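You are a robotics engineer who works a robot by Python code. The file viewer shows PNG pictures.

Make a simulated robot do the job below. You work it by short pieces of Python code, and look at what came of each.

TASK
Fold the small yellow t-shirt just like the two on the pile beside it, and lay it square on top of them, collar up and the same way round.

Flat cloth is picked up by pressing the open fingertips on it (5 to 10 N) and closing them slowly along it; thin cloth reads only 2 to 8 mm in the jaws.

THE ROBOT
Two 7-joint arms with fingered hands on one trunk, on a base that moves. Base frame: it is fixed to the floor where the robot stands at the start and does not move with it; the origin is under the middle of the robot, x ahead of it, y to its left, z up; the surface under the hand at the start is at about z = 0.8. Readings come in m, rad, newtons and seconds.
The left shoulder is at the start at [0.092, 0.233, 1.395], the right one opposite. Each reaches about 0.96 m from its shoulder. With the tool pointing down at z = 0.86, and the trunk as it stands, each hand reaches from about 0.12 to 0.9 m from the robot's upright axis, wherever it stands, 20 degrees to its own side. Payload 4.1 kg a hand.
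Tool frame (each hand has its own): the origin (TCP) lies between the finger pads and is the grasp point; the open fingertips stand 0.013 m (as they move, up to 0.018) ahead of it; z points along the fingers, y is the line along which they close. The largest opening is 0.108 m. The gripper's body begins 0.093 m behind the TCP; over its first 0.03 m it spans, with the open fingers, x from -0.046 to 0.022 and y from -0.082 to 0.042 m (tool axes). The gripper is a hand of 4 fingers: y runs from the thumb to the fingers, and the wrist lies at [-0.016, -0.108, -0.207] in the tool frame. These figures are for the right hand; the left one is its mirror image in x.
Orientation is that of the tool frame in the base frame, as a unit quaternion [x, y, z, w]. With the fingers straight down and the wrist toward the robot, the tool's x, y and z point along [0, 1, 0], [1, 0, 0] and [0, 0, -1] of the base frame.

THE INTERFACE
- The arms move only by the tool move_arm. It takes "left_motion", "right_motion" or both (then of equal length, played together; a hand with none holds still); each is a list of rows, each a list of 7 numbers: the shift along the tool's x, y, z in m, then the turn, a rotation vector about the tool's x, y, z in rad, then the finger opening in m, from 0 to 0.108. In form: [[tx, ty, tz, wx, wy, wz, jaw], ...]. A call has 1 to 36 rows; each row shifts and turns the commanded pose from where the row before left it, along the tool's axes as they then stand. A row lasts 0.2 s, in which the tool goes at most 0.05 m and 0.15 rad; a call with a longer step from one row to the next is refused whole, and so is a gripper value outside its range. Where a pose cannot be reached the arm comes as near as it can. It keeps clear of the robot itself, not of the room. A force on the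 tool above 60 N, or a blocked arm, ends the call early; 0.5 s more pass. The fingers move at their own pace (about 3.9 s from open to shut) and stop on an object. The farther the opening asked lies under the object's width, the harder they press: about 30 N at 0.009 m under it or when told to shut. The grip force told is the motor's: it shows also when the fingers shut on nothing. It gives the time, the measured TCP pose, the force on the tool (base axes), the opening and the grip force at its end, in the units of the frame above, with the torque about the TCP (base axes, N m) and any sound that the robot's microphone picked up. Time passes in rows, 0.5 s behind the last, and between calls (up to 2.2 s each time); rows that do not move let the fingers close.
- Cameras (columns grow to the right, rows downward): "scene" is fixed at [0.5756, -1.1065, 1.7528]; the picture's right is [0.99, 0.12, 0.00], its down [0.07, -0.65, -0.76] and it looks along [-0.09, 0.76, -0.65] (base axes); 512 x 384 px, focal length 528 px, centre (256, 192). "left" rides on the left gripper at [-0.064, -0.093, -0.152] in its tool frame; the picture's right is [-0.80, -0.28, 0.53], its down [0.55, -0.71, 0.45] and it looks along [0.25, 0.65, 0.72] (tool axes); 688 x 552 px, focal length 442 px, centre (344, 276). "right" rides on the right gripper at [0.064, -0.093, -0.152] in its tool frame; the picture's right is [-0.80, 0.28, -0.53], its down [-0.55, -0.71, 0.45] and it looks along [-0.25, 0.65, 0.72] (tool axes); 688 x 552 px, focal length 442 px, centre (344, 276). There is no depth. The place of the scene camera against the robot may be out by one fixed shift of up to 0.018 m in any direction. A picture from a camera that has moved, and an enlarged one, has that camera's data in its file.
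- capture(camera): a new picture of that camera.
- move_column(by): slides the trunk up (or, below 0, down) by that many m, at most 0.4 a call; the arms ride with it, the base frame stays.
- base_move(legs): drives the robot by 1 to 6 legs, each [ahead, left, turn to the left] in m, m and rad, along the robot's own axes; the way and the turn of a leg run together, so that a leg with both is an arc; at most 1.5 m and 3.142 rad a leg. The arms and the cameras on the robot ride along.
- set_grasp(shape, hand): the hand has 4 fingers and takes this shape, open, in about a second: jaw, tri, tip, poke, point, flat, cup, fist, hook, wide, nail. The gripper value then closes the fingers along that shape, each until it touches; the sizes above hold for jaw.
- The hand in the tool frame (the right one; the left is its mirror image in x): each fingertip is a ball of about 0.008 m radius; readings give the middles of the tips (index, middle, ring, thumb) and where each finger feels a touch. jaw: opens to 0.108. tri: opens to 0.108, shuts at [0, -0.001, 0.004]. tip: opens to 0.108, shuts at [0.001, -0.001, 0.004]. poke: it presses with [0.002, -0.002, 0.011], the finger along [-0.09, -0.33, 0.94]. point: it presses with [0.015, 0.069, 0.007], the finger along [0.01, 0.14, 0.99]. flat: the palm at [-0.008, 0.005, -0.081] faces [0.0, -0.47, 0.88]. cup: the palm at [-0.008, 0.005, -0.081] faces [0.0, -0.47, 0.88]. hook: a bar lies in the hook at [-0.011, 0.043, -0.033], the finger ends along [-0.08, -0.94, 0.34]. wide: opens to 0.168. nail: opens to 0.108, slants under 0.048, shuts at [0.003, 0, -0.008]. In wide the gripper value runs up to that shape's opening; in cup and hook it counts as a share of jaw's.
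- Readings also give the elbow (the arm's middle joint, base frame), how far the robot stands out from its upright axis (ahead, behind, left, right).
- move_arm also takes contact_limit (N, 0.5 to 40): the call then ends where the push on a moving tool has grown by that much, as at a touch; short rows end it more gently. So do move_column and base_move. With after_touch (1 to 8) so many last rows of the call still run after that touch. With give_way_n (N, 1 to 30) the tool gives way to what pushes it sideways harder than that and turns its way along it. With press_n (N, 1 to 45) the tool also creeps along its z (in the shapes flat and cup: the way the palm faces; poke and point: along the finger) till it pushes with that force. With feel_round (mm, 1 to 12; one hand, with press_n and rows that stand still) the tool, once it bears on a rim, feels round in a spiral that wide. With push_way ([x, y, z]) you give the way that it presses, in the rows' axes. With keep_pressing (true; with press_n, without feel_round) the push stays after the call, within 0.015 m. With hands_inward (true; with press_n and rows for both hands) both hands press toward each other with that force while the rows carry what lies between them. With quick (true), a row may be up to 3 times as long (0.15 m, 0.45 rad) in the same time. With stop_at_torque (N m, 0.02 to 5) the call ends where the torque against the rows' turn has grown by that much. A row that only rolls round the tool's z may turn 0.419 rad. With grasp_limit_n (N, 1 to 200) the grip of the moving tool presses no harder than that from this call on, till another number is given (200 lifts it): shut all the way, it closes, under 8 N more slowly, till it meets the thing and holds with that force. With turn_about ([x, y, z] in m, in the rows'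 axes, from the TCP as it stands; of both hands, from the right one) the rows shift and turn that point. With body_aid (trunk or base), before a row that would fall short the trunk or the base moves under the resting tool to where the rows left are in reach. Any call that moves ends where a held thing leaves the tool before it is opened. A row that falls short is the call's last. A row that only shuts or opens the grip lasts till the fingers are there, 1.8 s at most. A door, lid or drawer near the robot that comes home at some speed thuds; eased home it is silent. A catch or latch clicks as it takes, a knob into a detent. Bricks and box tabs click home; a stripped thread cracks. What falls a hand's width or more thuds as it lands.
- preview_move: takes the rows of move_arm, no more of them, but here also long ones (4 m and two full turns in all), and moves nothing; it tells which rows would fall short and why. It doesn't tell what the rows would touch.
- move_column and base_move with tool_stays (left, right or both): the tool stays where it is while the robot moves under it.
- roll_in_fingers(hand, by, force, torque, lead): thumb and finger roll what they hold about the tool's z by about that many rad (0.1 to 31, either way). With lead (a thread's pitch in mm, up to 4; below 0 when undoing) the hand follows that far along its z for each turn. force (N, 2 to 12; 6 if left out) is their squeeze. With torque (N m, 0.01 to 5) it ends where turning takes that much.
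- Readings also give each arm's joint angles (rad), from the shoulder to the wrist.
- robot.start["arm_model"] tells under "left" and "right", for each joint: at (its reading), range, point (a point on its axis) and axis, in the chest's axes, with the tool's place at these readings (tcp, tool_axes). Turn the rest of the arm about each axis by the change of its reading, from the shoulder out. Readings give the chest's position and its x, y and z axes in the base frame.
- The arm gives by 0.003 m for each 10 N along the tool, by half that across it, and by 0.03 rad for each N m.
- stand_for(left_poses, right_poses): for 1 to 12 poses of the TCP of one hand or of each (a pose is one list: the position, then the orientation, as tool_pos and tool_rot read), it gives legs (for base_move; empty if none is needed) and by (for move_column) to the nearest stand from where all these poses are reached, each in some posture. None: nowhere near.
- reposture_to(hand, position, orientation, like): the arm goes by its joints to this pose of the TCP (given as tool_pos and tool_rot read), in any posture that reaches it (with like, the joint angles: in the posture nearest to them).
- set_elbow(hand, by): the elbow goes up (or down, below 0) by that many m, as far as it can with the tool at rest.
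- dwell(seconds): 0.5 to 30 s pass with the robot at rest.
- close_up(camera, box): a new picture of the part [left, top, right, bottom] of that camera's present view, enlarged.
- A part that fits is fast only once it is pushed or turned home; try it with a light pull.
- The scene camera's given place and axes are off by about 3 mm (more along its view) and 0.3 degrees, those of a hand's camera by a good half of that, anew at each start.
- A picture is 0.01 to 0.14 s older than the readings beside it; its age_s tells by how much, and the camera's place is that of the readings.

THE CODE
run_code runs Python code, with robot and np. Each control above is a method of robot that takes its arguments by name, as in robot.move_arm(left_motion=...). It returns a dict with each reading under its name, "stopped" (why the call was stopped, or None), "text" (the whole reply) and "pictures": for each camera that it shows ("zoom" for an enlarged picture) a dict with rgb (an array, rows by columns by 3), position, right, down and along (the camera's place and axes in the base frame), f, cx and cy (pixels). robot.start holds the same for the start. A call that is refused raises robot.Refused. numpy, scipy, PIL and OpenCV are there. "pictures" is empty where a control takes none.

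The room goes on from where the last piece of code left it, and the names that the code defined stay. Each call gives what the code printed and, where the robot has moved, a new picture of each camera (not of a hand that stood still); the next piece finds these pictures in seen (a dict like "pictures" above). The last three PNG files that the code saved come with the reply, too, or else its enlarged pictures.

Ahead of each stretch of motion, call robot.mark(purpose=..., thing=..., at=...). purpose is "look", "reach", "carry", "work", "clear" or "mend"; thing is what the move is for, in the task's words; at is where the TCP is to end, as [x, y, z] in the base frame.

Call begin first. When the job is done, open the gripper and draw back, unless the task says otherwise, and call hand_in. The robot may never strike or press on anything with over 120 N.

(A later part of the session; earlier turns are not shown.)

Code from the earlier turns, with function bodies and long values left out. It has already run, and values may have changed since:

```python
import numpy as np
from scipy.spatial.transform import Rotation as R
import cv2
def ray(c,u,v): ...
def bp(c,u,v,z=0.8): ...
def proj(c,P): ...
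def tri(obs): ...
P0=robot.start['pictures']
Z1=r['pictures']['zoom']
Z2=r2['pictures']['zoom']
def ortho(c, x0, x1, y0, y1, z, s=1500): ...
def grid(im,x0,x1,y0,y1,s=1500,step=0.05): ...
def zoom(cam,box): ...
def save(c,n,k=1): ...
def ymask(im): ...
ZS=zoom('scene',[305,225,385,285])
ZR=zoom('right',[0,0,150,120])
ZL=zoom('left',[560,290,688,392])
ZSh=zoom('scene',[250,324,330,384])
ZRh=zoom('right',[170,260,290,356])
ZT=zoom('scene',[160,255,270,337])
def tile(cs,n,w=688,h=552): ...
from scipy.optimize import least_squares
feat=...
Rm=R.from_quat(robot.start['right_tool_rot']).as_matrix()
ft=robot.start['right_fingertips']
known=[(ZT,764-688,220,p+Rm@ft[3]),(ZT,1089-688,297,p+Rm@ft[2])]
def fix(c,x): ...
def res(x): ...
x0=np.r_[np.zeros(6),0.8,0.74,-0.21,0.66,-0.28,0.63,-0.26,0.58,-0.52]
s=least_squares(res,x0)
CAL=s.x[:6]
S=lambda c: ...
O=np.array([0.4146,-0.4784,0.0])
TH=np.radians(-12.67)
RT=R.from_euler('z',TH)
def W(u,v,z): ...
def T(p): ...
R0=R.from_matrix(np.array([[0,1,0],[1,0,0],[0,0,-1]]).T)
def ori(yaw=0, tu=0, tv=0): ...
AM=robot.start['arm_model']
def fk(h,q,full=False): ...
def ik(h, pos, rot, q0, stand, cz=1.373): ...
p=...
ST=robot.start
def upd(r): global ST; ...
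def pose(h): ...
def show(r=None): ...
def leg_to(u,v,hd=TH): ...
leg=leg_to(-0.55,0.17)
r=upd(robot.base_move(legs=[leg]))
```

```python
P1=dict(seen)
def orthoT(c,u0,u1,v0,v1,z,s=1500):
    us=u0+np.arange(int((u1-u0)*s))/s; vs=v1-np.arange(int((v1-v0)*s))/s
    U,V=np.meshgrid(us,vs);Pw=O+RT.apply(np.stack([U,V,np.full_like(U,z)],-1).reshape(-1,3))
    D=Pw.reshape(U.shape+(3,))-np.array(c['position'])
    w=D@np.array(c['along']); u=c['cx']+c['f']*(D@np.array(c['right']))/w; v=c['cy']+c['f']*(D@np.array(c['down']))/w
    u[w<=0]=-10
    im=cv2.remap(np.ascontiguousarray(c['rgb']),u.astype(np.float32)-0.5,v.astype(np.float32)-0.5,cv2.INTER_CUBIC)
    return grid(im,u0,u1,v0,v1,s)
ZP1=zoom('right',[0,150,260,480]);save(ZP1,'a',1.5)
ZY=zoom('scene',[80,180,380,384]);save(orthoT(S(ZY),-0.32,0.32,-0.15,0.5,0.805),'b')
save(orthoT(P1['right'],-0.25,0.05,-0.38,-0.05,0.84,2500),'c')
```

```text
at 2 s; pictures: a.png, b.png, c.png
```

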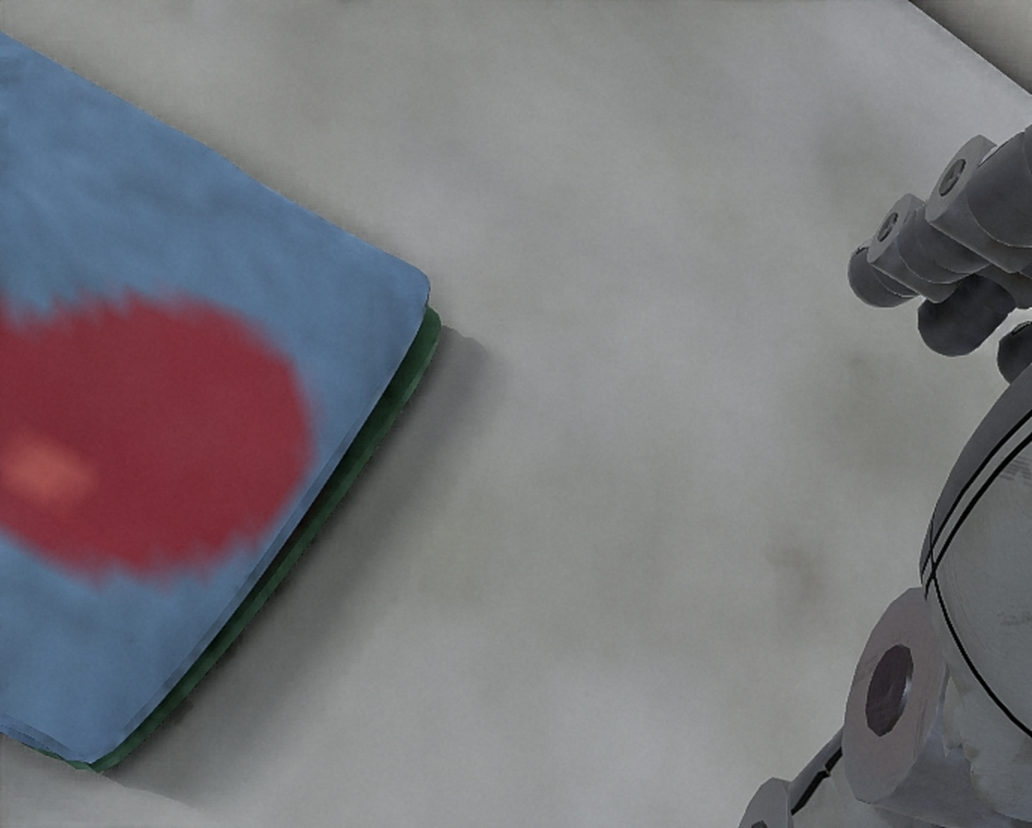

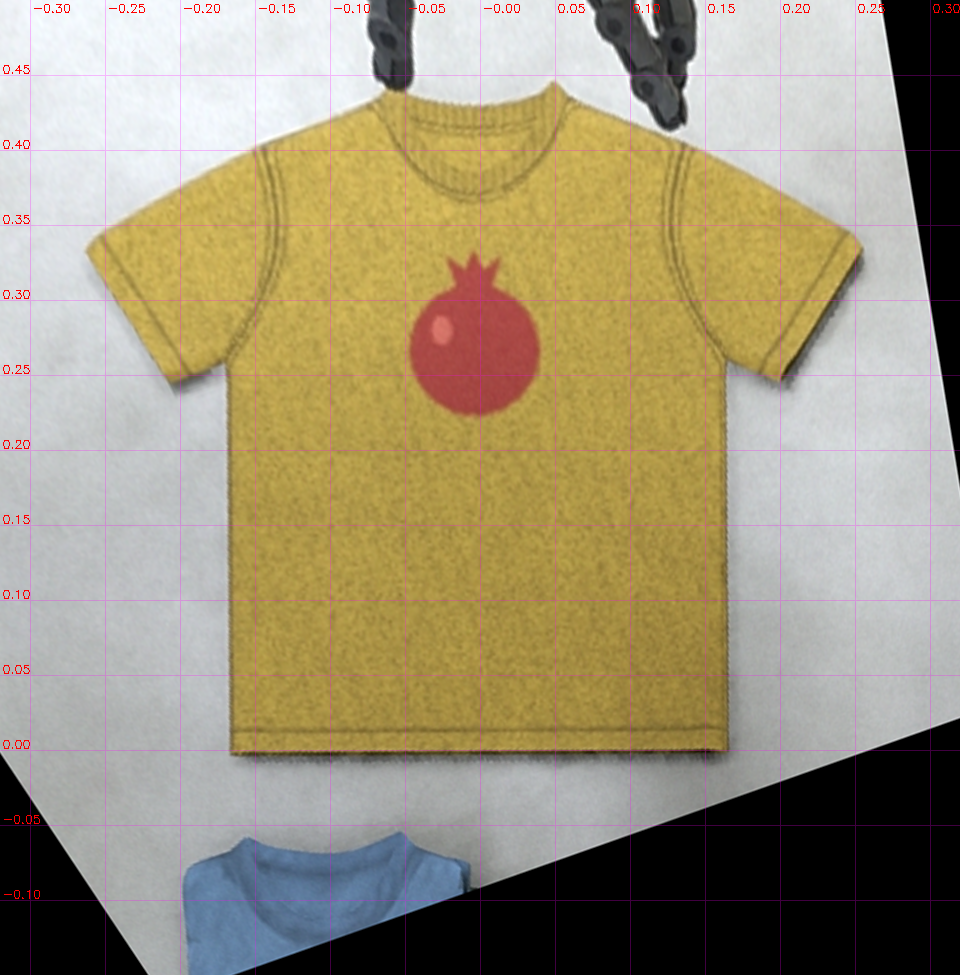

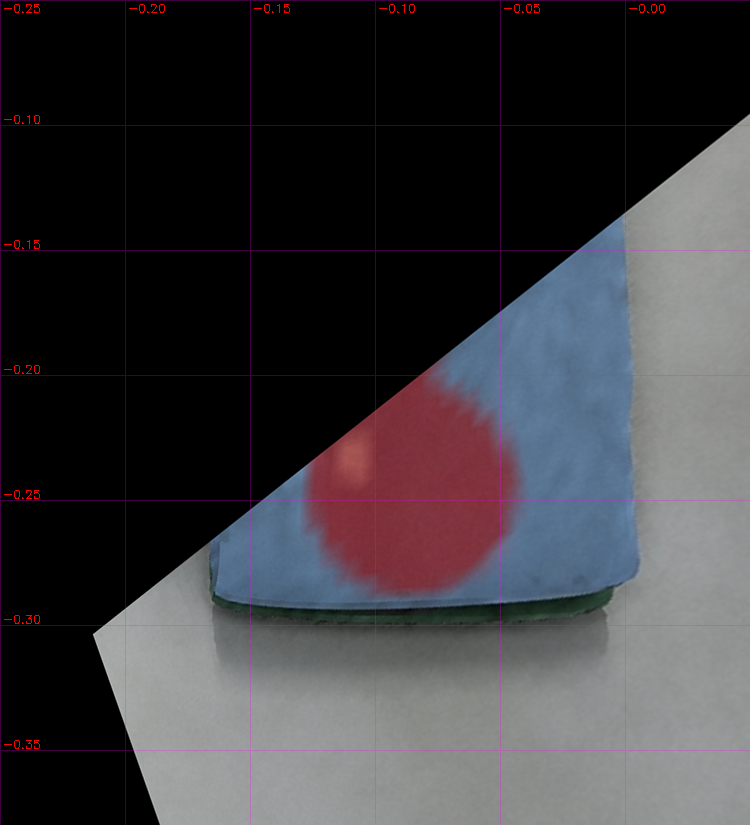

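```python
from scipy.spatial.transform import Slerp
from scipy.interpolate import PchipInterpolator
def rows_from(p0,r0,ps,rs,js):
    out=[]
    for p,q,j in zip(ps,rs,js):
        out.append([*map(float,r0.inv().apply(p-p0)),*map(float,(r0.inv()*q).as_rotvec()),float(j)]);p0,r0=p,q
    return out
def ease(n,k=2):
    w=np.ones(n)
    for i in range(min(k,n//2)): w[i]=w[-1-i]=(i+1)/(k+1)
    return np.cumsum(w)/w.sum()
JAW={'left':0.1076,'right':0.1079}
def plan(h,wps,n,jaw=None,k=2,ts=None):
    # wps: list of (world pos, rot); smooth curve through them
    p0,r0=pose(h);P=np.array([p0]+[w[0] for w in wps]);Rs=R.concatenate([r0]+[w[1] for w in wps])
    if ts is None:
        d=np.linalg.norm(np.diff(P,axis=0),axis=1)+0.1*(Rs[:-1].inv()*Rs[1:]).magnitude()+1e-6;ts=np.r_[0,np.cumsum(d)]/d.sum()
    s=np.clip(ease(n,k),0,ts[-1]);ps=PchipInterpolator(ts,P)(s);rs=Slerp(ts,Rs)(s)
    j=JAW[h] if jaw is None else jaw
    js=[j]*n if np.isscalar(j) else j
    return rows_from(p0,r0,ps,rs,js)
def go(L=None,Rr=None,**kw):
    a={}
    if L is not None:a['left_motion']=L;JAW['left']=L[-1][6]
    if Rr is not None:a['right_motion']=Rr;JAW['right']=Rr[-1][6]
    r=upd(robot.move_arm(**a,**kw));show();return r
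L=plan('left',[(W(0.0,0.28,1.0),ori())],8,0.08);Rr=plan('right',[(W(-0.13,-0.16,1.0),ori())],8,0.08)
print(robot.preview_move(left_motion=L,right_motion=Rr)['text'])
robot.mark(purpose='reach',thing='small yellow t-shirt',at=W(-0.13,-0.16,1.0).tolist())
r=go(L,Rr)
```

```text
every row is in reach
left fingertips at the last pose, as now bent (base frame): [[0.532, -0.226, 0.997], [0.537, -0.207, 0.997], [0.542, -0.19, 1.001], [0.417, -0.184, 0.999]]
right fingertips at the last pose, as now bent (base frame): [[0.311, -0.609, 0.999], [0.308, -0.628, 0.999], [0.304, -0.645, 1.003], [0.189, -0.598, 1.0]]
stopped None clock 5.1 base [-0.0874, -0.1928, -0.233] chest [-0.0843, -0.1934, 1.3734]
left uvz [-0.0012  0.2812  1.0014] z [-0.  0. -1.] y [ 1. -0. -0.] F [-0.5  0.1  0.2] w 0.0809 gf 0.1 q [1.311, 0.878, -1.888, 2.213, 0.386, -1.262, 2.023]
right uvz [-0.133  -0.16    1.0028] z [-0. -0. -1.] y [ 1. -0. -0.] F [ 1.  -1.4  0.7] w 0.0806 gf 0.2 q [0.047, 1.342, -0.798, 2.499, 0.169, -1.133, 1.346]
at 5 s; pictures: scene, right, left
```

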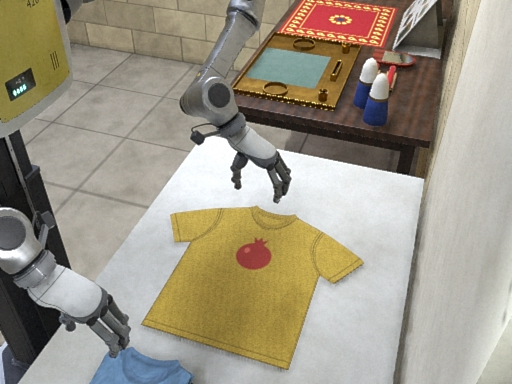

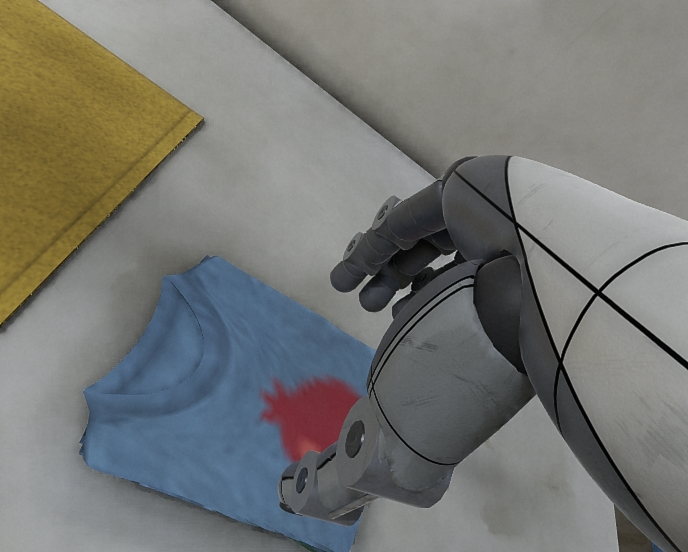

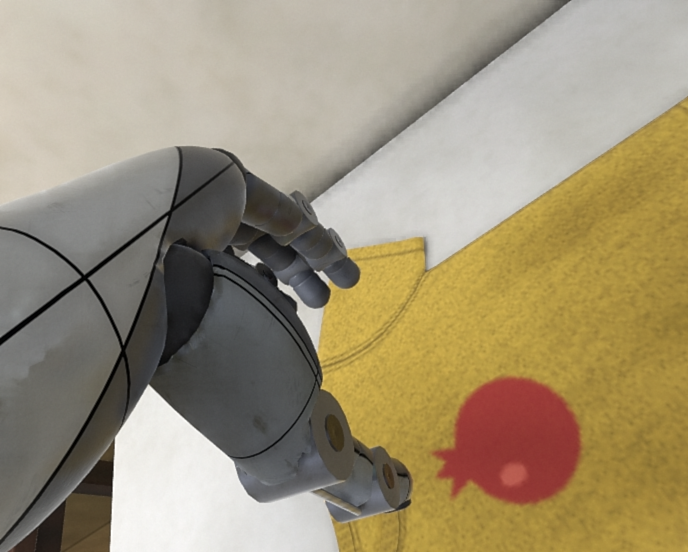

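```python
P2=dict(seen)
ZP2=zoom('right',[50,240,400,552]);save(ZP2,'a',1.5)
ZP3=zoom('right',[60,420,360,552]);save(ZP3,'c',1.5)
X,e=tri([(S(Z1),217,272),(P2['right'],84,390)]);print(T(X),e)
X,e=tri([(S(Z1),355,312),(P2['right'],164,276)]);print(T(X),e)
X,e=tri([(P1['right'],18,338),(P2['right'],310,445)]);print(T(X),e)
save(np.maximum(orthoT(P2['right'],-0.25,0.05,-0.35,0.02,0.825,2500),0),'b')
print(ST['left_fingertips'],ST['right_fingertips'])
print(T(bp(P2['right'],204,120,0.805)),T(bp(P2['left'],424,237,0.805)),T(bp(P2['left'],513,474,0.807)))
```

```text
[-0.1423 -0.0739  0.8351] [array([ 0.2, -0.2]), array([0.1, 0.3])]
[-0.0427 -0.0698  0.8337] [array([-0.,  0.]), array([-0.,  0.])]
[-0.1058 -0.2318  0.8365] [array([ 1.5, -2.4]), array([-0.8,  2.4])]
[[-0.0086, 0.0468, 0.004], [0.0098, 0.0483, 0.0038], [0.0268, 0.0476, 0.0005], [0.0049, -0.0473, 0.0026]] [[0.0081, 0.0472, 0.0032], [-0.0094, 0.0484, 0.0049], [-0.0273, 0.0475, 0.0006], [-0.005, -0.0475, 0.0025]]
[ 0.1617 -0.0015  0.805 ] [0.2011 0.2419 0.805 ] [-0.0254  0.276   0.807 ]
at 5 s; pictures: a.png, c.png, b.png
```

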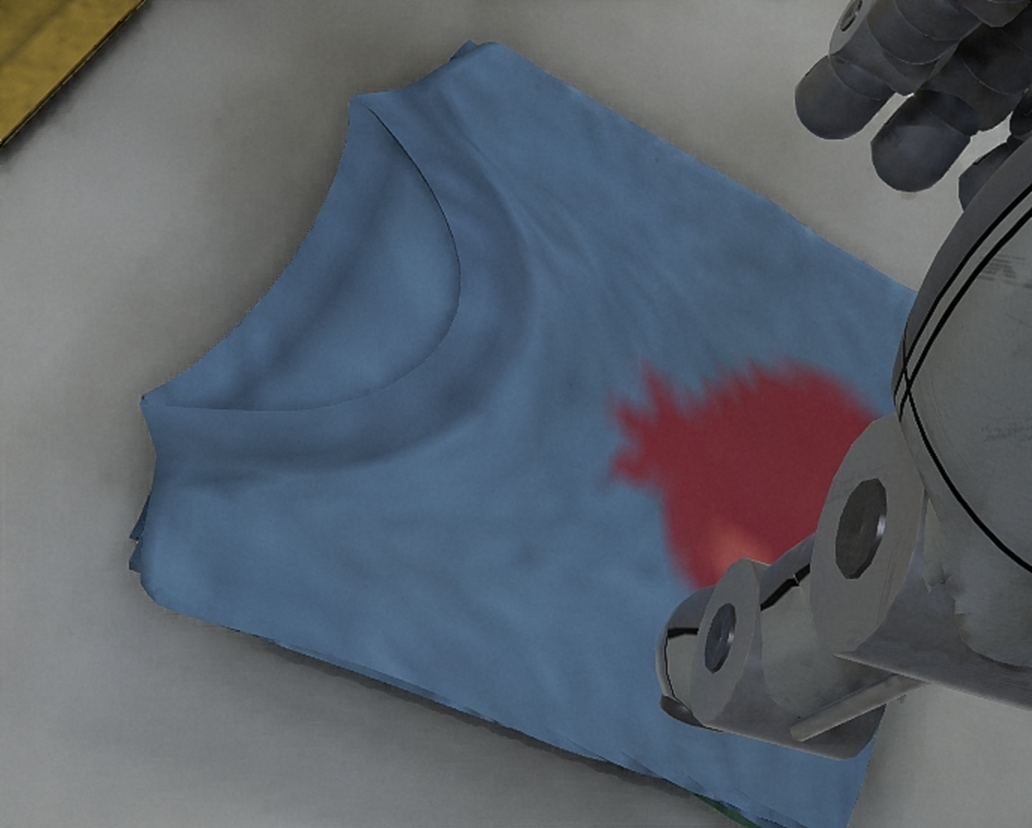

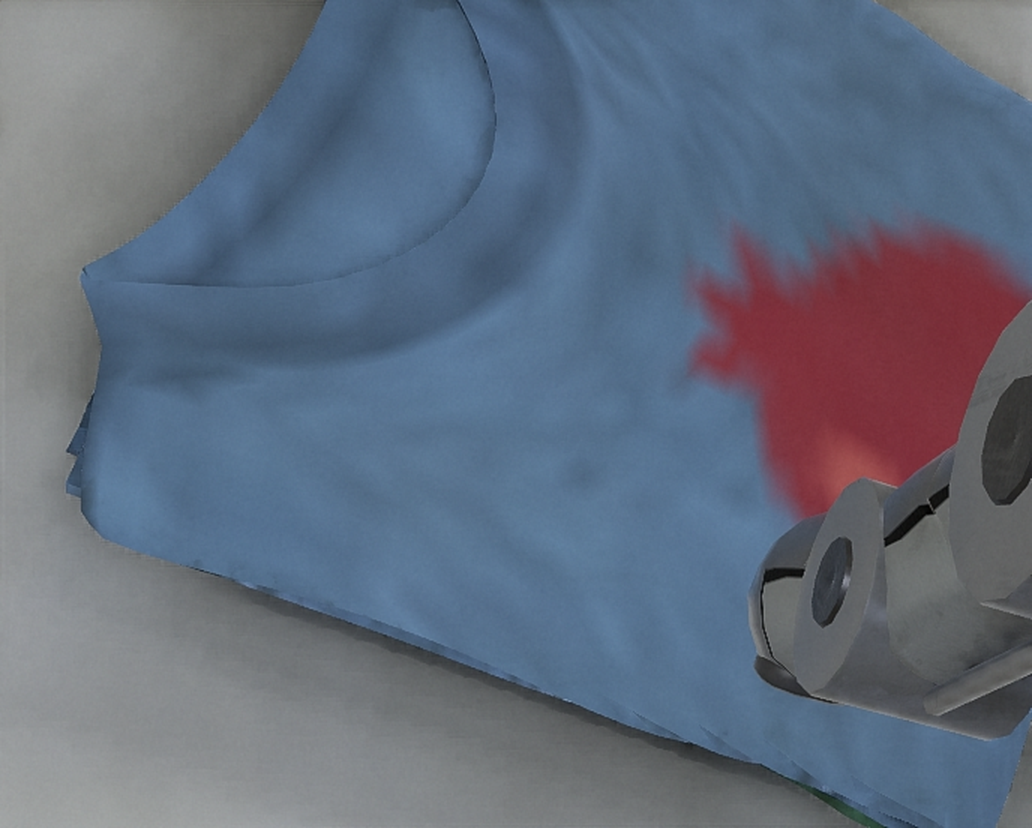

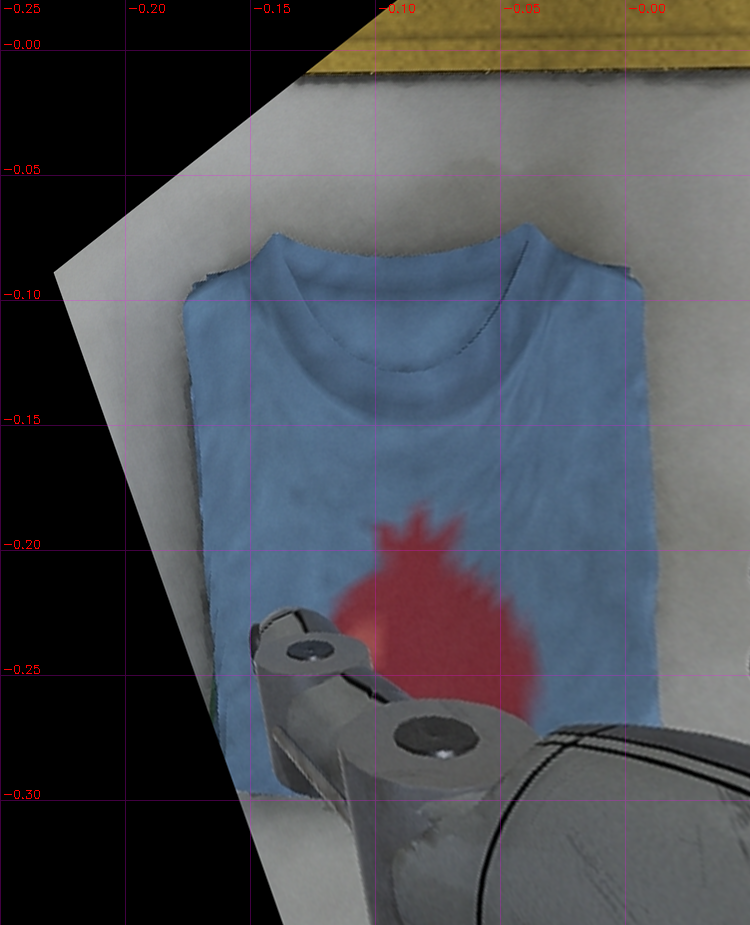

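```python
L=plan('left',[(W(-0.083,0.375,0.87),ori()),(W(-0.094,0.385,0.826),ori())],9,0.052)
Rr=plan('right',[(W(-0.095,0.015,0.88),ori()),(W(-0.09,0.04,0.826),ori())],9,0.052)
print(robot.preview_move(left_motion=L,right_motion=Rr)['text'])
robot.mark(purpose='reach',thing='small yellow t-shirt',at=W(-0.09,0.04,0.815).tolist())
r=go(L,Rr)
still=lambda js:[[0,0,0,0,0,0,float(j)] for j in js]
r=go(still([0.052]*6),still([0.052]*6),press_n=7);print(r['text'])
```

```text
every row is in reach
left fingertips at the last pose, as now bent (base frame): [[0.451, -0.102, 0.821], [0.456, -0.083, 0.821], [0.46, -0.067, 0.825], [0.361, -0.068, 0.822]]
right fingertips at the last pose, as now bent (base frame): [[0.385, -0.422, 0.822], [0.381, -0.439, 0.822], [0.377, -0.456, 0.826], [0.288, -0.414, 0.823]]
stopped None clock 8.1 base [-0.0874, -0.1928, -0.233] chest [-0.0841, -0.1917, 1.3728]
left uvz [-0.094   0.3845  0.825 ] z [-0.  0. -1.] y [ 1.    0.01 -0.  ] F [-0.4  1.2  0.5] w 0.0523 gf 0.1 q [0.906, 0.941, -2.049, 2.007, -0.157, -1.119, 2.185]
right uvz [-0.0895  0.0402  0.8262] z [ 0.01  0.   -1.  ] y [1.   0.01 0.01] F [ 0.2 -2.5  0.2] w 0.0515 gf 0.1 q [0.26, 0.628, -1.18, 1.953, -0.178, -1.272, 1.37]
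stopped None clock 9.8 base [-0.0874, -0.1928, -0.233] chest [-0.0842, -0.1917, 1.3729]
left uvz [-0.0936  0.3842  0.8146] z [-0.  0. -1.] y [ 1.    0.01 -0.  ] F [-0.5  0.6  3. ] w 0.0523 gf 0.1 q [0.887, 0.927, -2.042, 1.974, -0.168, -1.107, 2.19]
right uvz [-0.0897  0.0406  0.8157] z [ 0.01  0.   -1.  ] y [1.   0.01 0.01] F [ 2.4 -1.   2. ] w 0.0515 gf 0.1 q [0.253, 0.618, -1.183, 1.922, -0.19, -1.246, 1.375]
clock: 9.8
left_tool_pos: [0.4076, -0.083, 0.8146]
left_tool_rot: [0.779, 0.627, 0.0, -0.001]
left_force: [-0.4, 0.7, 3.0]
left_mean force: [-0.48, 1.04, 1.18]
left_torque: [0.0, -0.04, -0.05]
left_grip_width: 0.0523
left_grip_force: 0.1
left_shape: jaw
left_fingertips: [[-0.008, 0.0341, 0.004], [0.0093, 0.0328, 0.0039], [0.0274, 0.0343, -0.0001], [0.0032, -0.0333, 0.0028]]
left_joint angles: [0.887, 0.927, -2.042, 1.974, -0.168, -1.107, 2.19]
left_elbow: [0.345, 0.216, 1.233]
right_tool_pos: [0.336, -0.4191, 0.8157]
right_tool_rot: [0.779, 0.627, 0.002, 0.002]
right_force: [2.1, -1.5, 2.0]
right_mean force: [1.01, -1.56, 1.44]
right_torque: [0.36, 0.44, 0.02]
right_grip_width: 0.0515
right_grip_force: 0.1
right_shape: jaw
right_fingertips: [[0.0073, 0.0341, 0.0042], [-0.0102, 0.0333, 0.0038], [-0.0271, 0.0344, 0.0004], [-0.0034, -0.0341, 0.0023]]
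right_joint angles: [0.253, 0.618, -1.183, 1.922, -0.19, -1.246, 1.375]
right_elbow: [-0.009, -0.653, 1.059]
left joints allow a turn about the tool's z of: [6.109, -1.571]
right joints allow a turn about the tool's z of: [1.571, -6.283]
trunk travel left (down, up): [-0.88, 0.06]
robot x, y, heading: [-0.0874, -0.1928, -0.233]
stands out: [0.53, 0.29, 0.58, 0.51]
chest position: [-0.0842, -0.1917, 1.3729]
chest axes: [[0.9749, -0.2228, -0.0028], [0.2228, 0.9749, -0.0004], [0.0028, -0.0003, 1.0]]
at 10 s; pictures: scene, right, left
```

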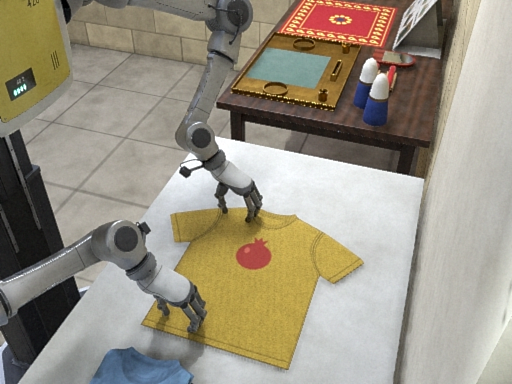

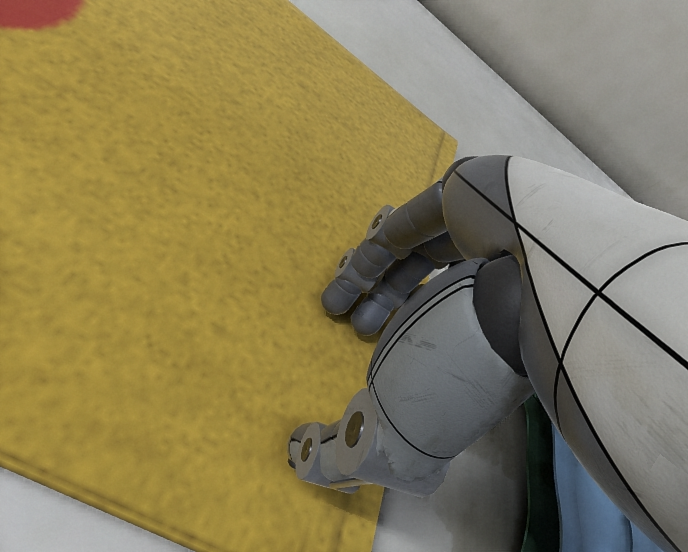

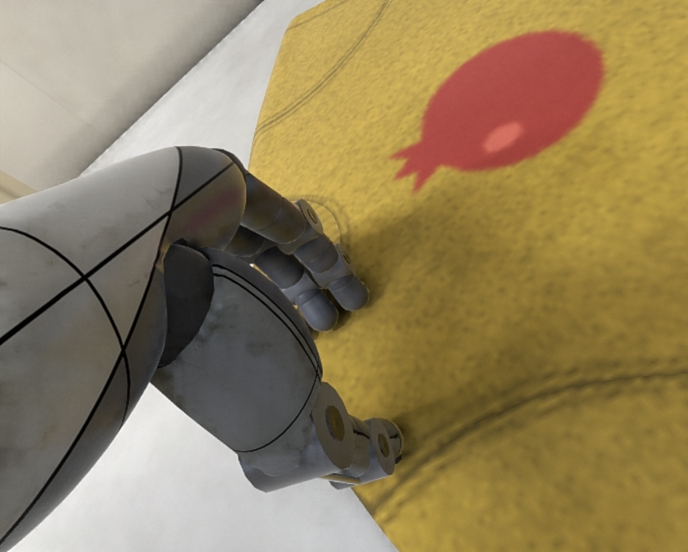

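```python
js=[0.052]*6+list(np.arange(0.048,0.011,-0.004))+[0.0,0.0,0.0]
robot.mark(purpose='work',thing='small yellow t-shirt',at=W(-0.09,0.04,0.812).tolist())
r=go(still(js),still(js),press_n=7);print(r['text'])
save(zoom('right',[230,230,430,480]),'a');save(zoom('left',[260,230,460,480]),'b');save(zoom('scene',[120,170,320,360]),'c',2)
```

```text
stopped None clock 18.5 base [-0.0874, -0.1928, -0.233] chest [-0.0857, -0.1914, 1.3729]
left uvz [-0.0939  0.3841  0.8151] z [ 0.  0. -1.] y [1.   0.01 0.  ] F [-0.4  1.2  6.2] w 0.0 gf 30.2 q [0.88, 0.929, -2.032, 1.972, -0.169, -1.105, 2.183]
right uvz [-0.0893  0.0407  0.8132] z [ 0.01 -0.   -1.  ] y [1.   0.01 0.01] F [ 1.3 -0.6  8.7] w 0.0039 gf 30.0 q [0.248, 0.611, -1.176, 1.908, -0.199, -1.236, 1.374]
clock: 18.5
left_tool_pos: [0.4072, -0.0831, 0.8151]
left_tool_rot: [0.779, 0.627, 0.001, 0.001]
left_force: [-0.1, 1.3, 6.2]
left_mean force: [0.51, 0.91, 6.89]
left_torque: [-0.04, 0.36, -0.22]
left_grip_width: 0.0
left_grip_force: 30.2
left_shape: jaw
left_fingertips: [[-0.0087, 0.0072, 0.005], [0.0067, 0.008, 0.0053], [0.0278, 0.0022, 0.0009], [-0.0015, -0.0092, 0.0032]]
left_joint angles: [0.88, 0.929, -2.032, 1.972, -0.169, -1.105, 2.183]
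left_elbow: [0.343, 0.218, 1.231]
right_tool_pos: [0.3364, -0.4191, 0.8132]
right_tool_rot: [0.779, 0.627, 0.003, 0.004]
right_force: [1.1, -0.9, 8.7]
right_mean force: [2.46, -1.26, 6.58]
right_torque: [0.05, 0.32, 0.04]
right_grip_width: 0.0039
right_grip_force: 30.0
right_shape: jaw
right_fingertips: [[0.015, 0.0071, 0.0027], [-0.0084, 0.011, 0.0038], [-0.0269, 0.0054, -0.0002], [0.0022, -0.0045, 0.0013]]
right_joint angles: [0.248, 0.611, -1.176, 1.908, -0.199, -1.236, 1.374]
right_elbow: [-0.01, -0.651, 1.057]
left joints allow a turn about the tool's z of: [6.109, -1.571]
right joints allow a turn about the tool's z of: [1.571, -6.283]
trunk travel left (down, up): [-0.88, 0.06]
robot x, y, heading: [-0.0874, -0.1928, -0.233]
stands out: [0.52, 0.29, 0.58, 0.5]
chest position: [-0.0857, -0.1914, 1.3729]
chest axes: [[0.9749, -0.2228, -0.0016], [0.2228, 0.9749, -0.0003], [0.0017, -0.0001, 1.0]]
at 19 s; pictures: scene, right, left, a.png, b.png, c.png
```

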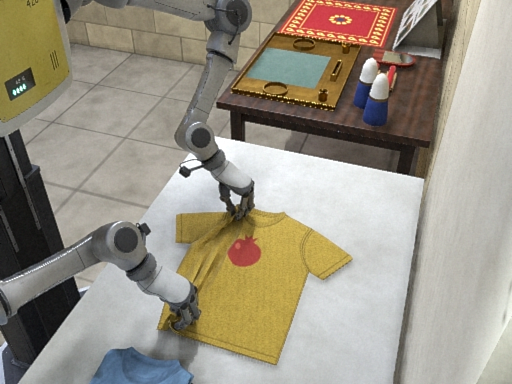

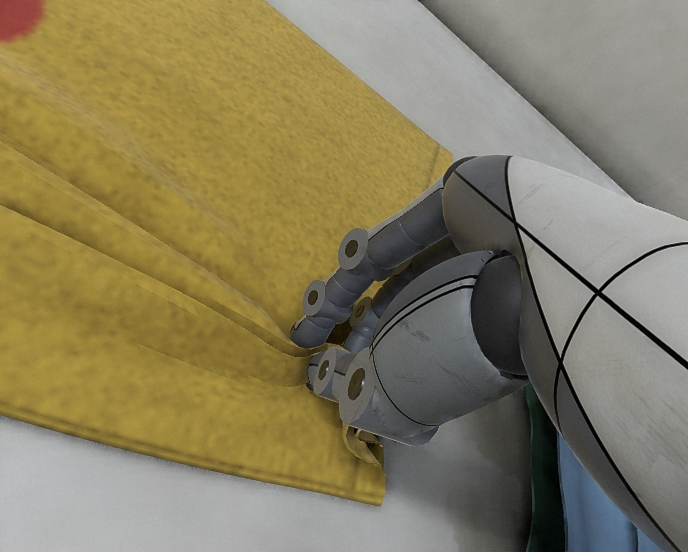

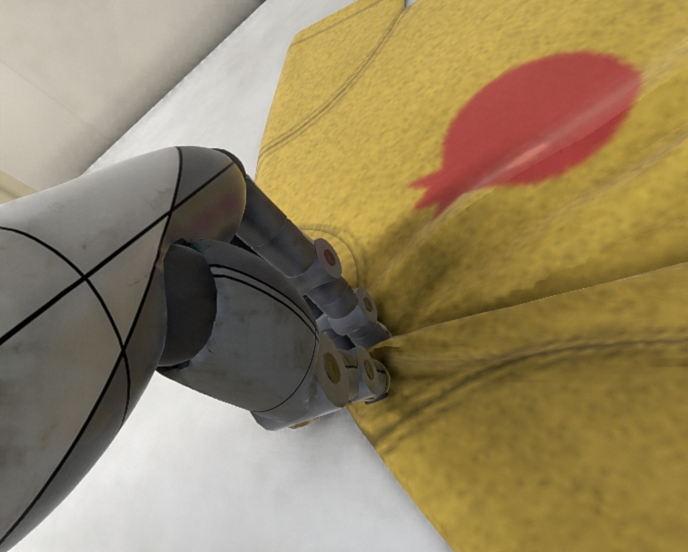

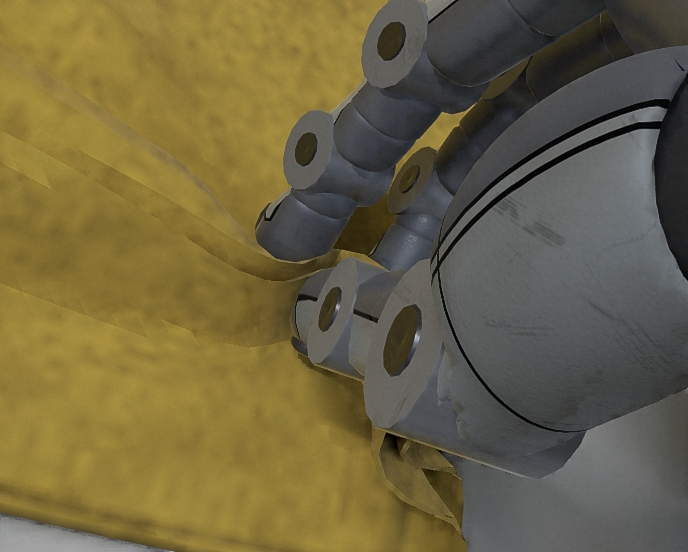

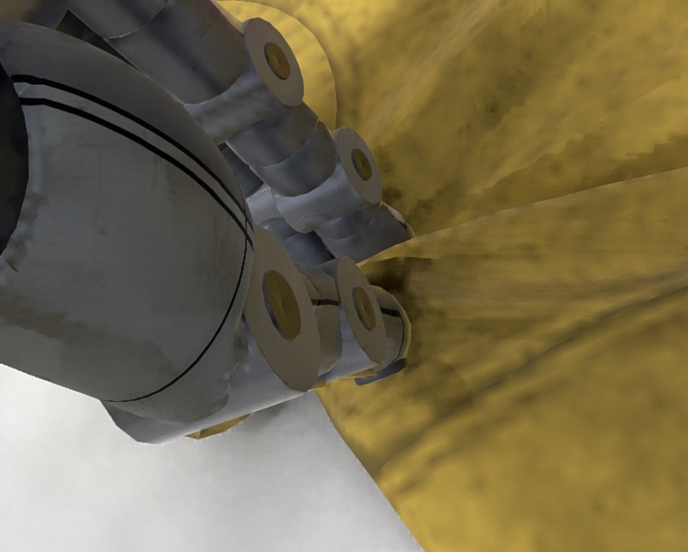

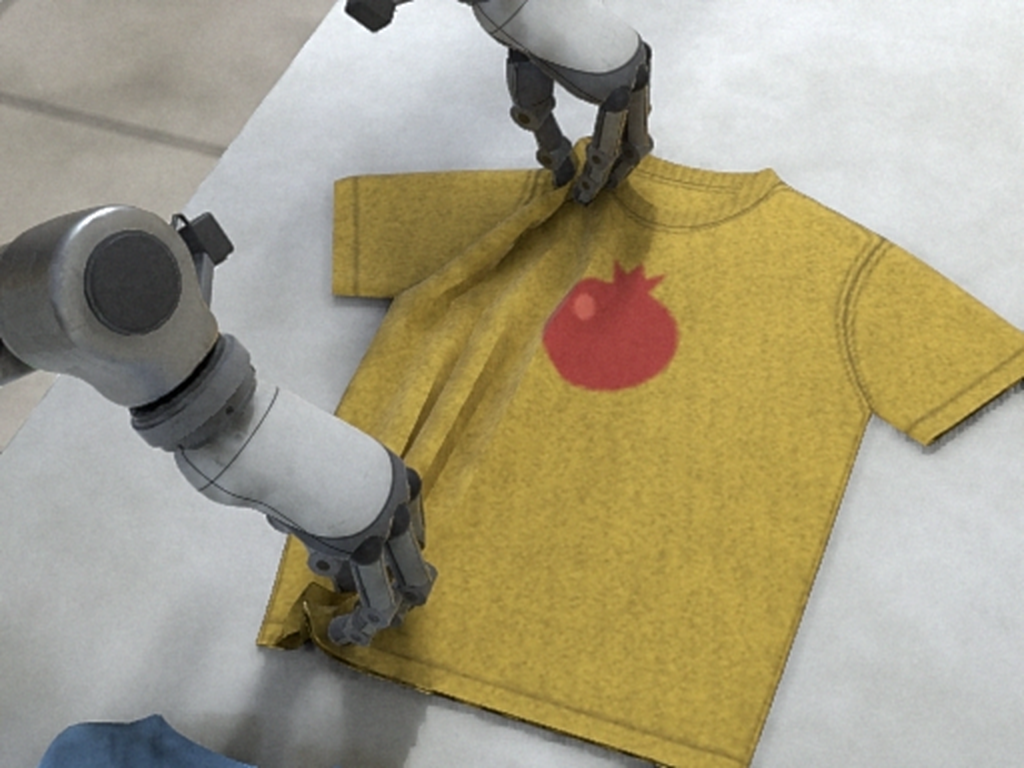

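```python
L=plan('left',[(W(-0.085,0.386,0.845),ori()),(W(0.03,0.387,0.99),ori())],14,0.0)
Rr=plan('right',[(W(-0.081,0.039,0.845),ori()),(W(0.034,0.037,0.99),ori())],14,0.0)
print(robot.preview_move(left_motion=L,right_motion=Rr)['text'])
robot.mark(purpose='work',thing='small yellow t-shirt',at=W(0.034,0.037,0.99).tolist())
r=go(L,Rr)
save(zoom('scene',[150,100,390,384]),'c',2)
```

```text
every row is in reach
left fingertips at the last pose, as now bent (base frame): [[0.534, -0.117, 0.982], [0.538, -0.102, 0.982], [0.537, -0.08, 0.986], [0.52, -0.106, 0.983]]
right fingertips at the last pose, as now bent (base frame): [[0.466, -0.438, 0.983], [0.465, -0.461, 0.982], [0.455, -0.478, 0.986], [0.453, -0.447, 0.985]]
stopped None clock 22.6 base [-0.0874, -0.1928, -0.233] chest [-0.0827, -0.1919, 1.3737]
left uvz [0.0303 0.3871 0.9874] z [ 0.  0. -1.] y [ 1. -0.  0.] F [ 0.5 -1.   0.5] w 0.0 gf 30.2 q [1.283, 1.098, -1.953, 2.131, 0.295, -0.991, 1.934]
right uvz [0.0347 0.0369 0.9863] z [-0. -0. -1.] y [ 1. -0. -0.] F [-1.2 -0.8 -1.1] w 0.0005 gf 29.7 q [0.578, 0.642, -0.958, 2.056, 0.244, -1.518, 1.199]
at 23 s; pictures: scene, right, left, c.png
```

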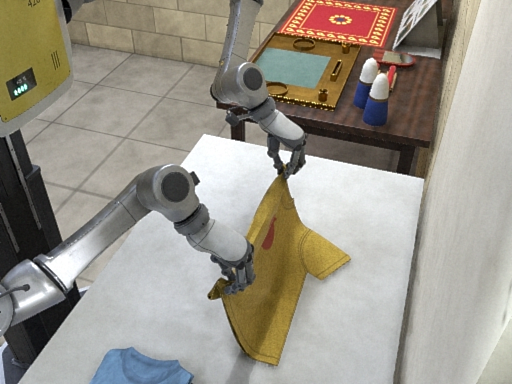

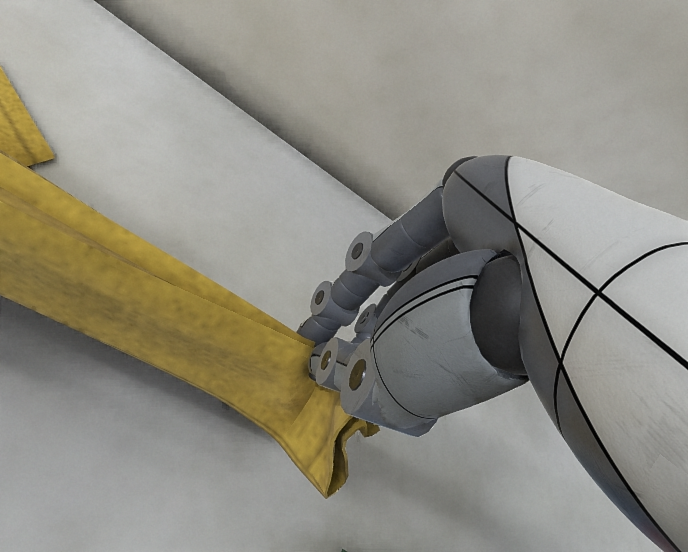

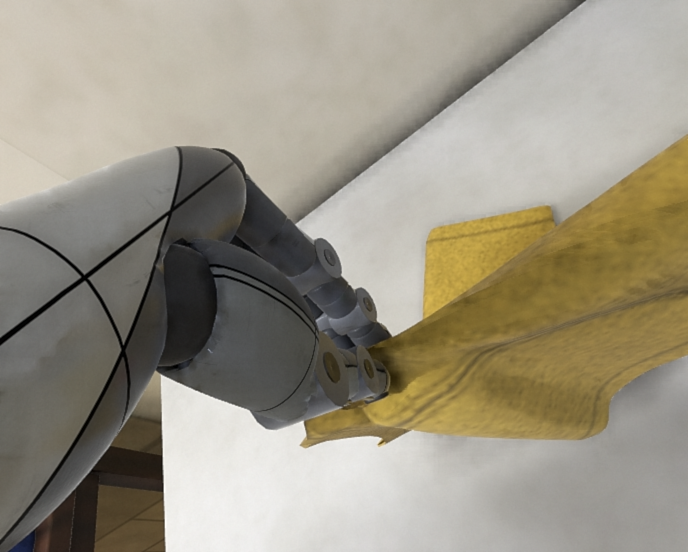

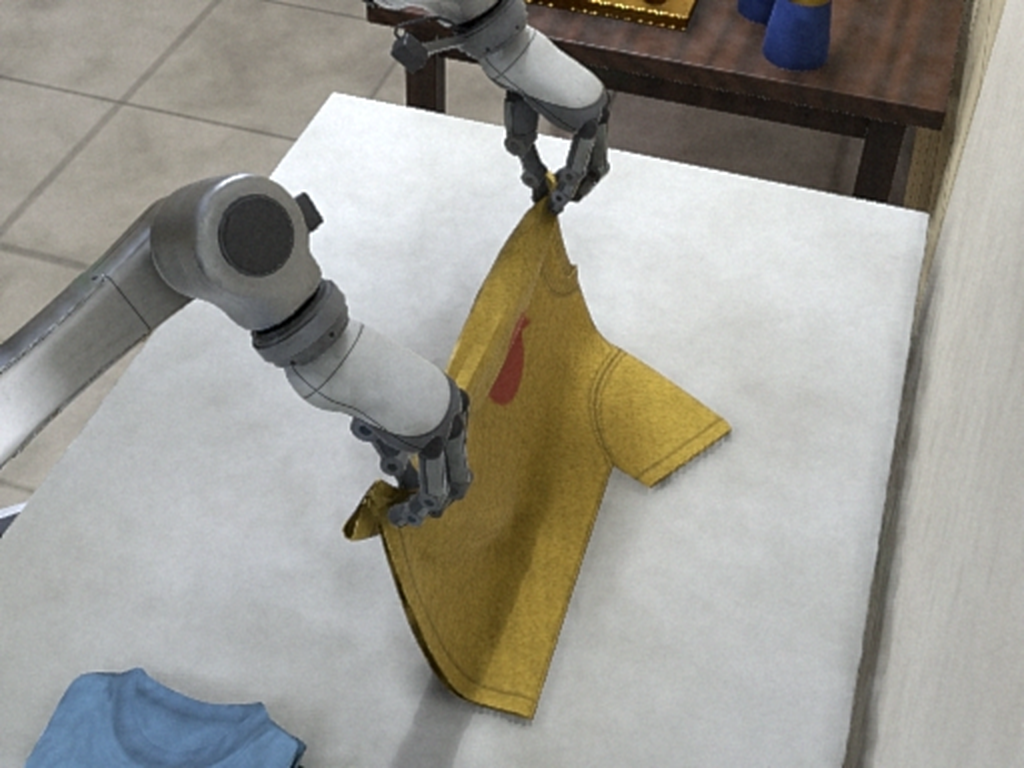

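```python
A=zoom('right',[240,320,440,520]);Bz=zoom('scene',[190,255,280,325]);C=zoom('left',[280,300,688,480])
save(A,'a');save(Bz,'b',1.5);save(C,'c',1.3)
X,e=tri([(seen['right'],327,498),(S(seen['scene']),208,296)]);print(T(X),e)
X,e=tri([(seen['left'],552,206),(S(seen['scene']),322,280)]);print(T(X),e)
for uv in[(278,364),(248,357),(351,258)]:print(T(bp(S(seen['scene']),*uv,0.805)))
print(ST['right_fingertips'],ST['left_fingertips'])
```

```text
[-0.0044  0.008   0.9568] [array([-0.1, -0.9]), array([-0.2,  0. ])]
[0.1709 0.2447 0.8072] [array([-3.1, -1. ]), array([-1. ,  0.5])]
[0.1417 0.005  0.805 ]
[ 0.079  -0.0002  0.805 ]
[0.2224 0.3402 0.805 ]
[[0.0121, 0.0093, 0.0044], [-0.012, 0.0097, 0.0054], [-0.0268, 0.0032, 0.0012], [0.003, 0.0001, -0.0001]] [[-0.0087, 0.0072, 0.005], [0.0062, 0.0083, 0.0049], [0.0278, 0.0022, 0.0009], [-0.0018, -0.0079, 0.0036]]
at 23 s; pictures: a.png, b.png, c.png
```

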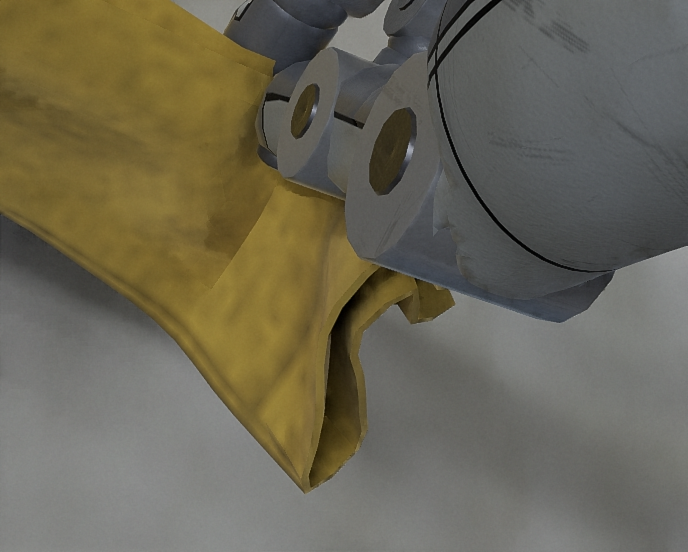

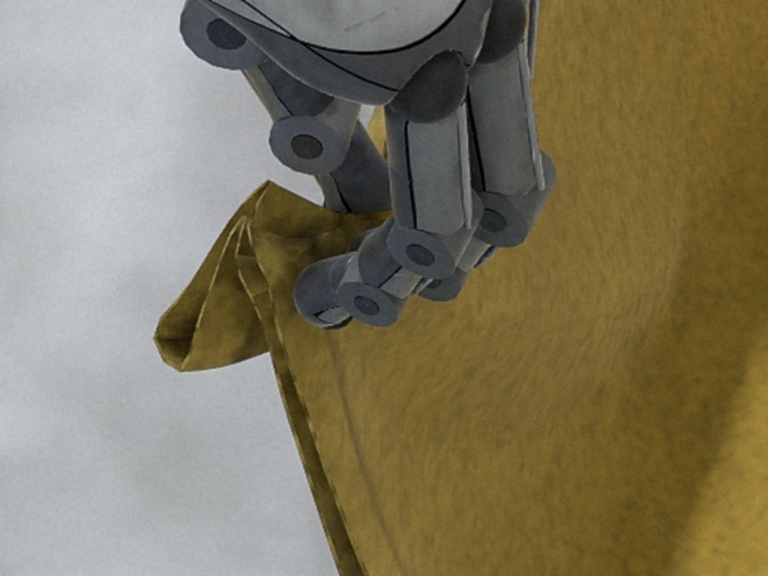

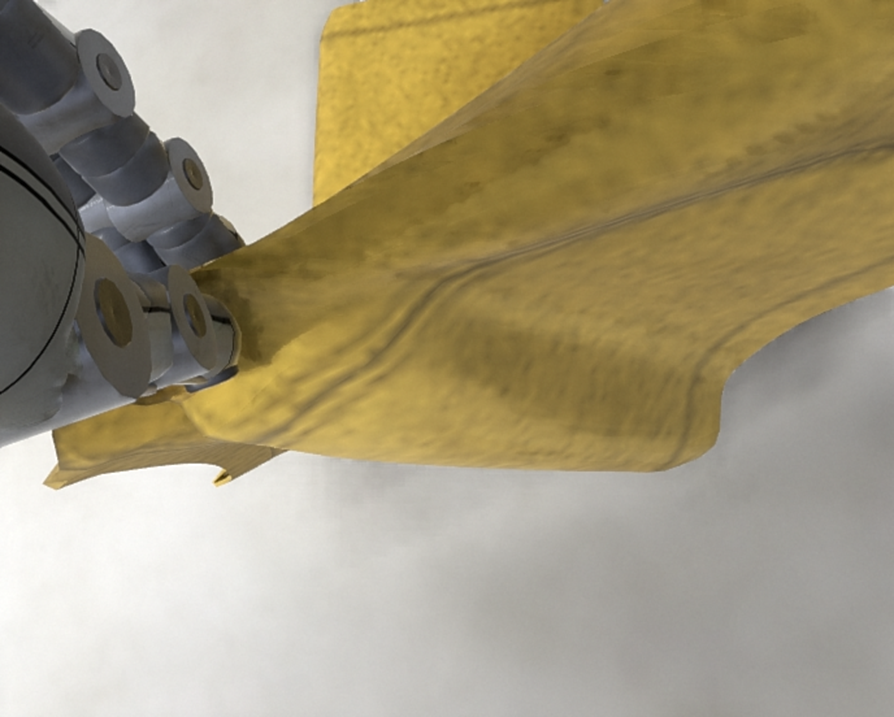

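```python
path=[(-0.04,0.925,20,10),(-0.10,0.872,35,18),(-0.16,0.843,38,20),(-0.195,0.828,35,20)]
L=plan('left',[(W(u-0.002,0.387,z),ori(-y,t)) for u,z,t,y in path],22,0.0)
Rr=plan('right',[(W(u+0.002,0.037,z),ori(y,t)) for u,z,t,y in path],22,0.0)
pv=robot.preview_move(left_motion=L,right_motion=Rr);print(pv['text'])
if pv['text'].startswith('every row'):
    robot.mark(purpose='work',thing='small yellow t-shirt',at=W(-0.193,0.037,0.828).tolist())
    r=go(L,Rr)
    save(zoom('scene',[70,160,350,384]),'c',2)
```

```text
every row is in reach
left fingertips at the last pose, as now bent (base frame): [[0.31, -0.07, 0.826], [0.318, -0.058, 0.829], [0.322, -0.035, 0.834], [0.303, -0.055, 0.82]]
right fingertips at the last pose, as now bent (base frame): [[0.244, -0.387, 0.827], [0.246, -0.41, 0.831], [0.239, -0.426, 0.834], [0.234, -0.397, 0.827]]
stopped None clock 27.6 base [-0.0874, -0.1928, -0.233] chest [-0.0859, -0.1914, 1.3741]
left uvz [-0.1978  0.3859  0.8283] z [ 0.57 -0.   -0.82] y [ 0.77 -0.34  0.54] F [ 2.4 -1.6  1.7] w 0.0 gf 29.8 q [0.564, 0.894, -2.15, 1.822, -1.098, -1.501, 2.18]
right uvz [-0.1934  0.0369  0.828 ] z [ 0.57  0.   -0.82] y [0.77 0.34 0.54] F [0.9 3.8 1. ] w 0.0 gf 29.9 q [-0.066, 0.73, -1.264, 1.792, -1.342, -0.942, 1.744]
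at 28 s; pictures: scene, right, left, c.png
```

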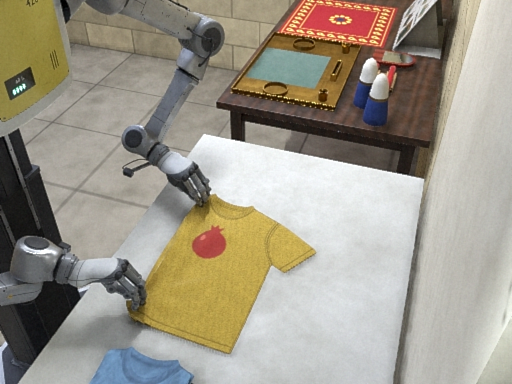

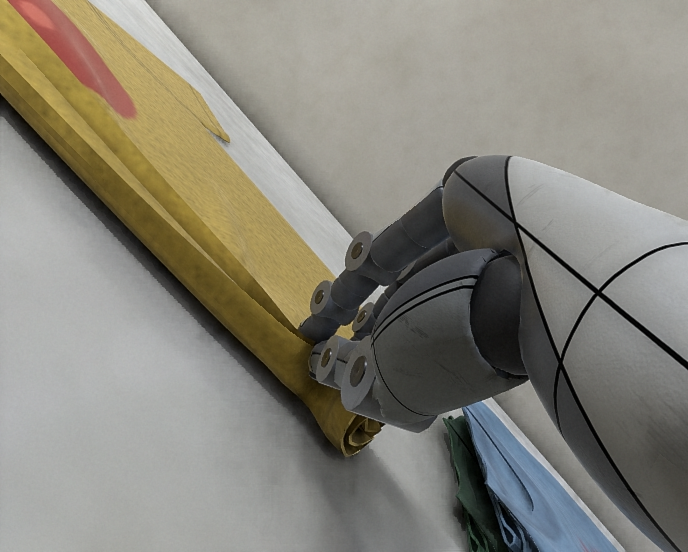

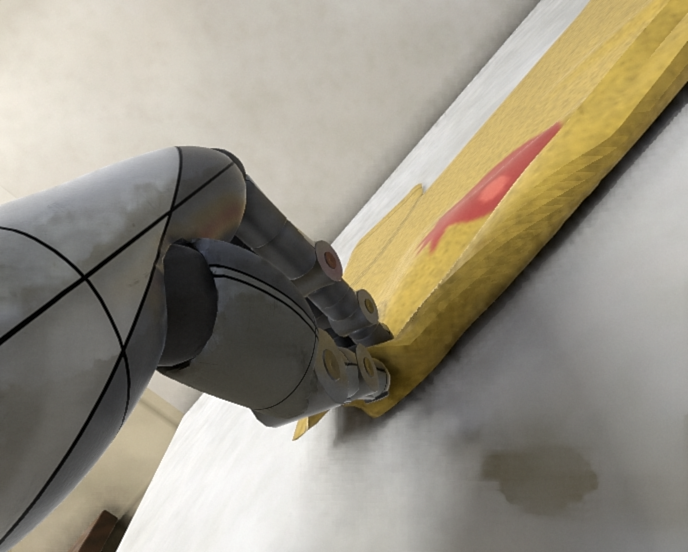

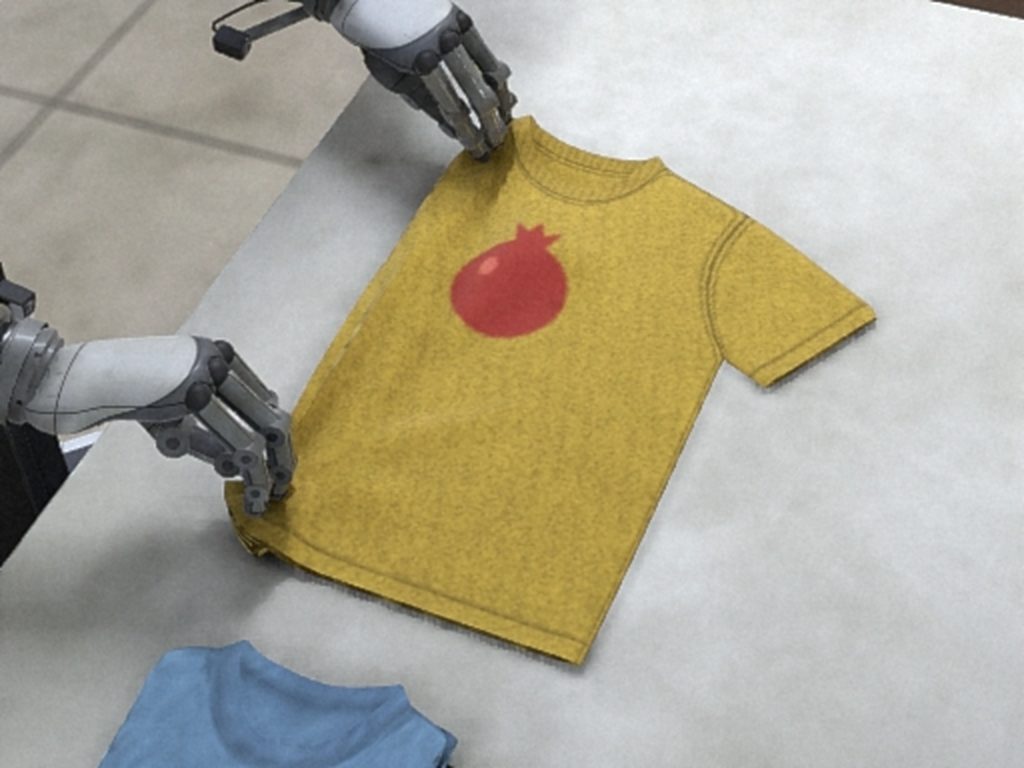

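```python
A=zoom('right',[270,350,410,480]);Bz=zoom('scene',[110,280,195,344])
save(A,'a');save(Bz,'b',1.5)
ZY=zoom('scene',[80,180,380,384]);save(orthoT(S(ZY),-0.32,0.25,-0.12,0.5,0.807),'c')
```

```text
at 28 s; pictures: a.png, b.png, c.png
```

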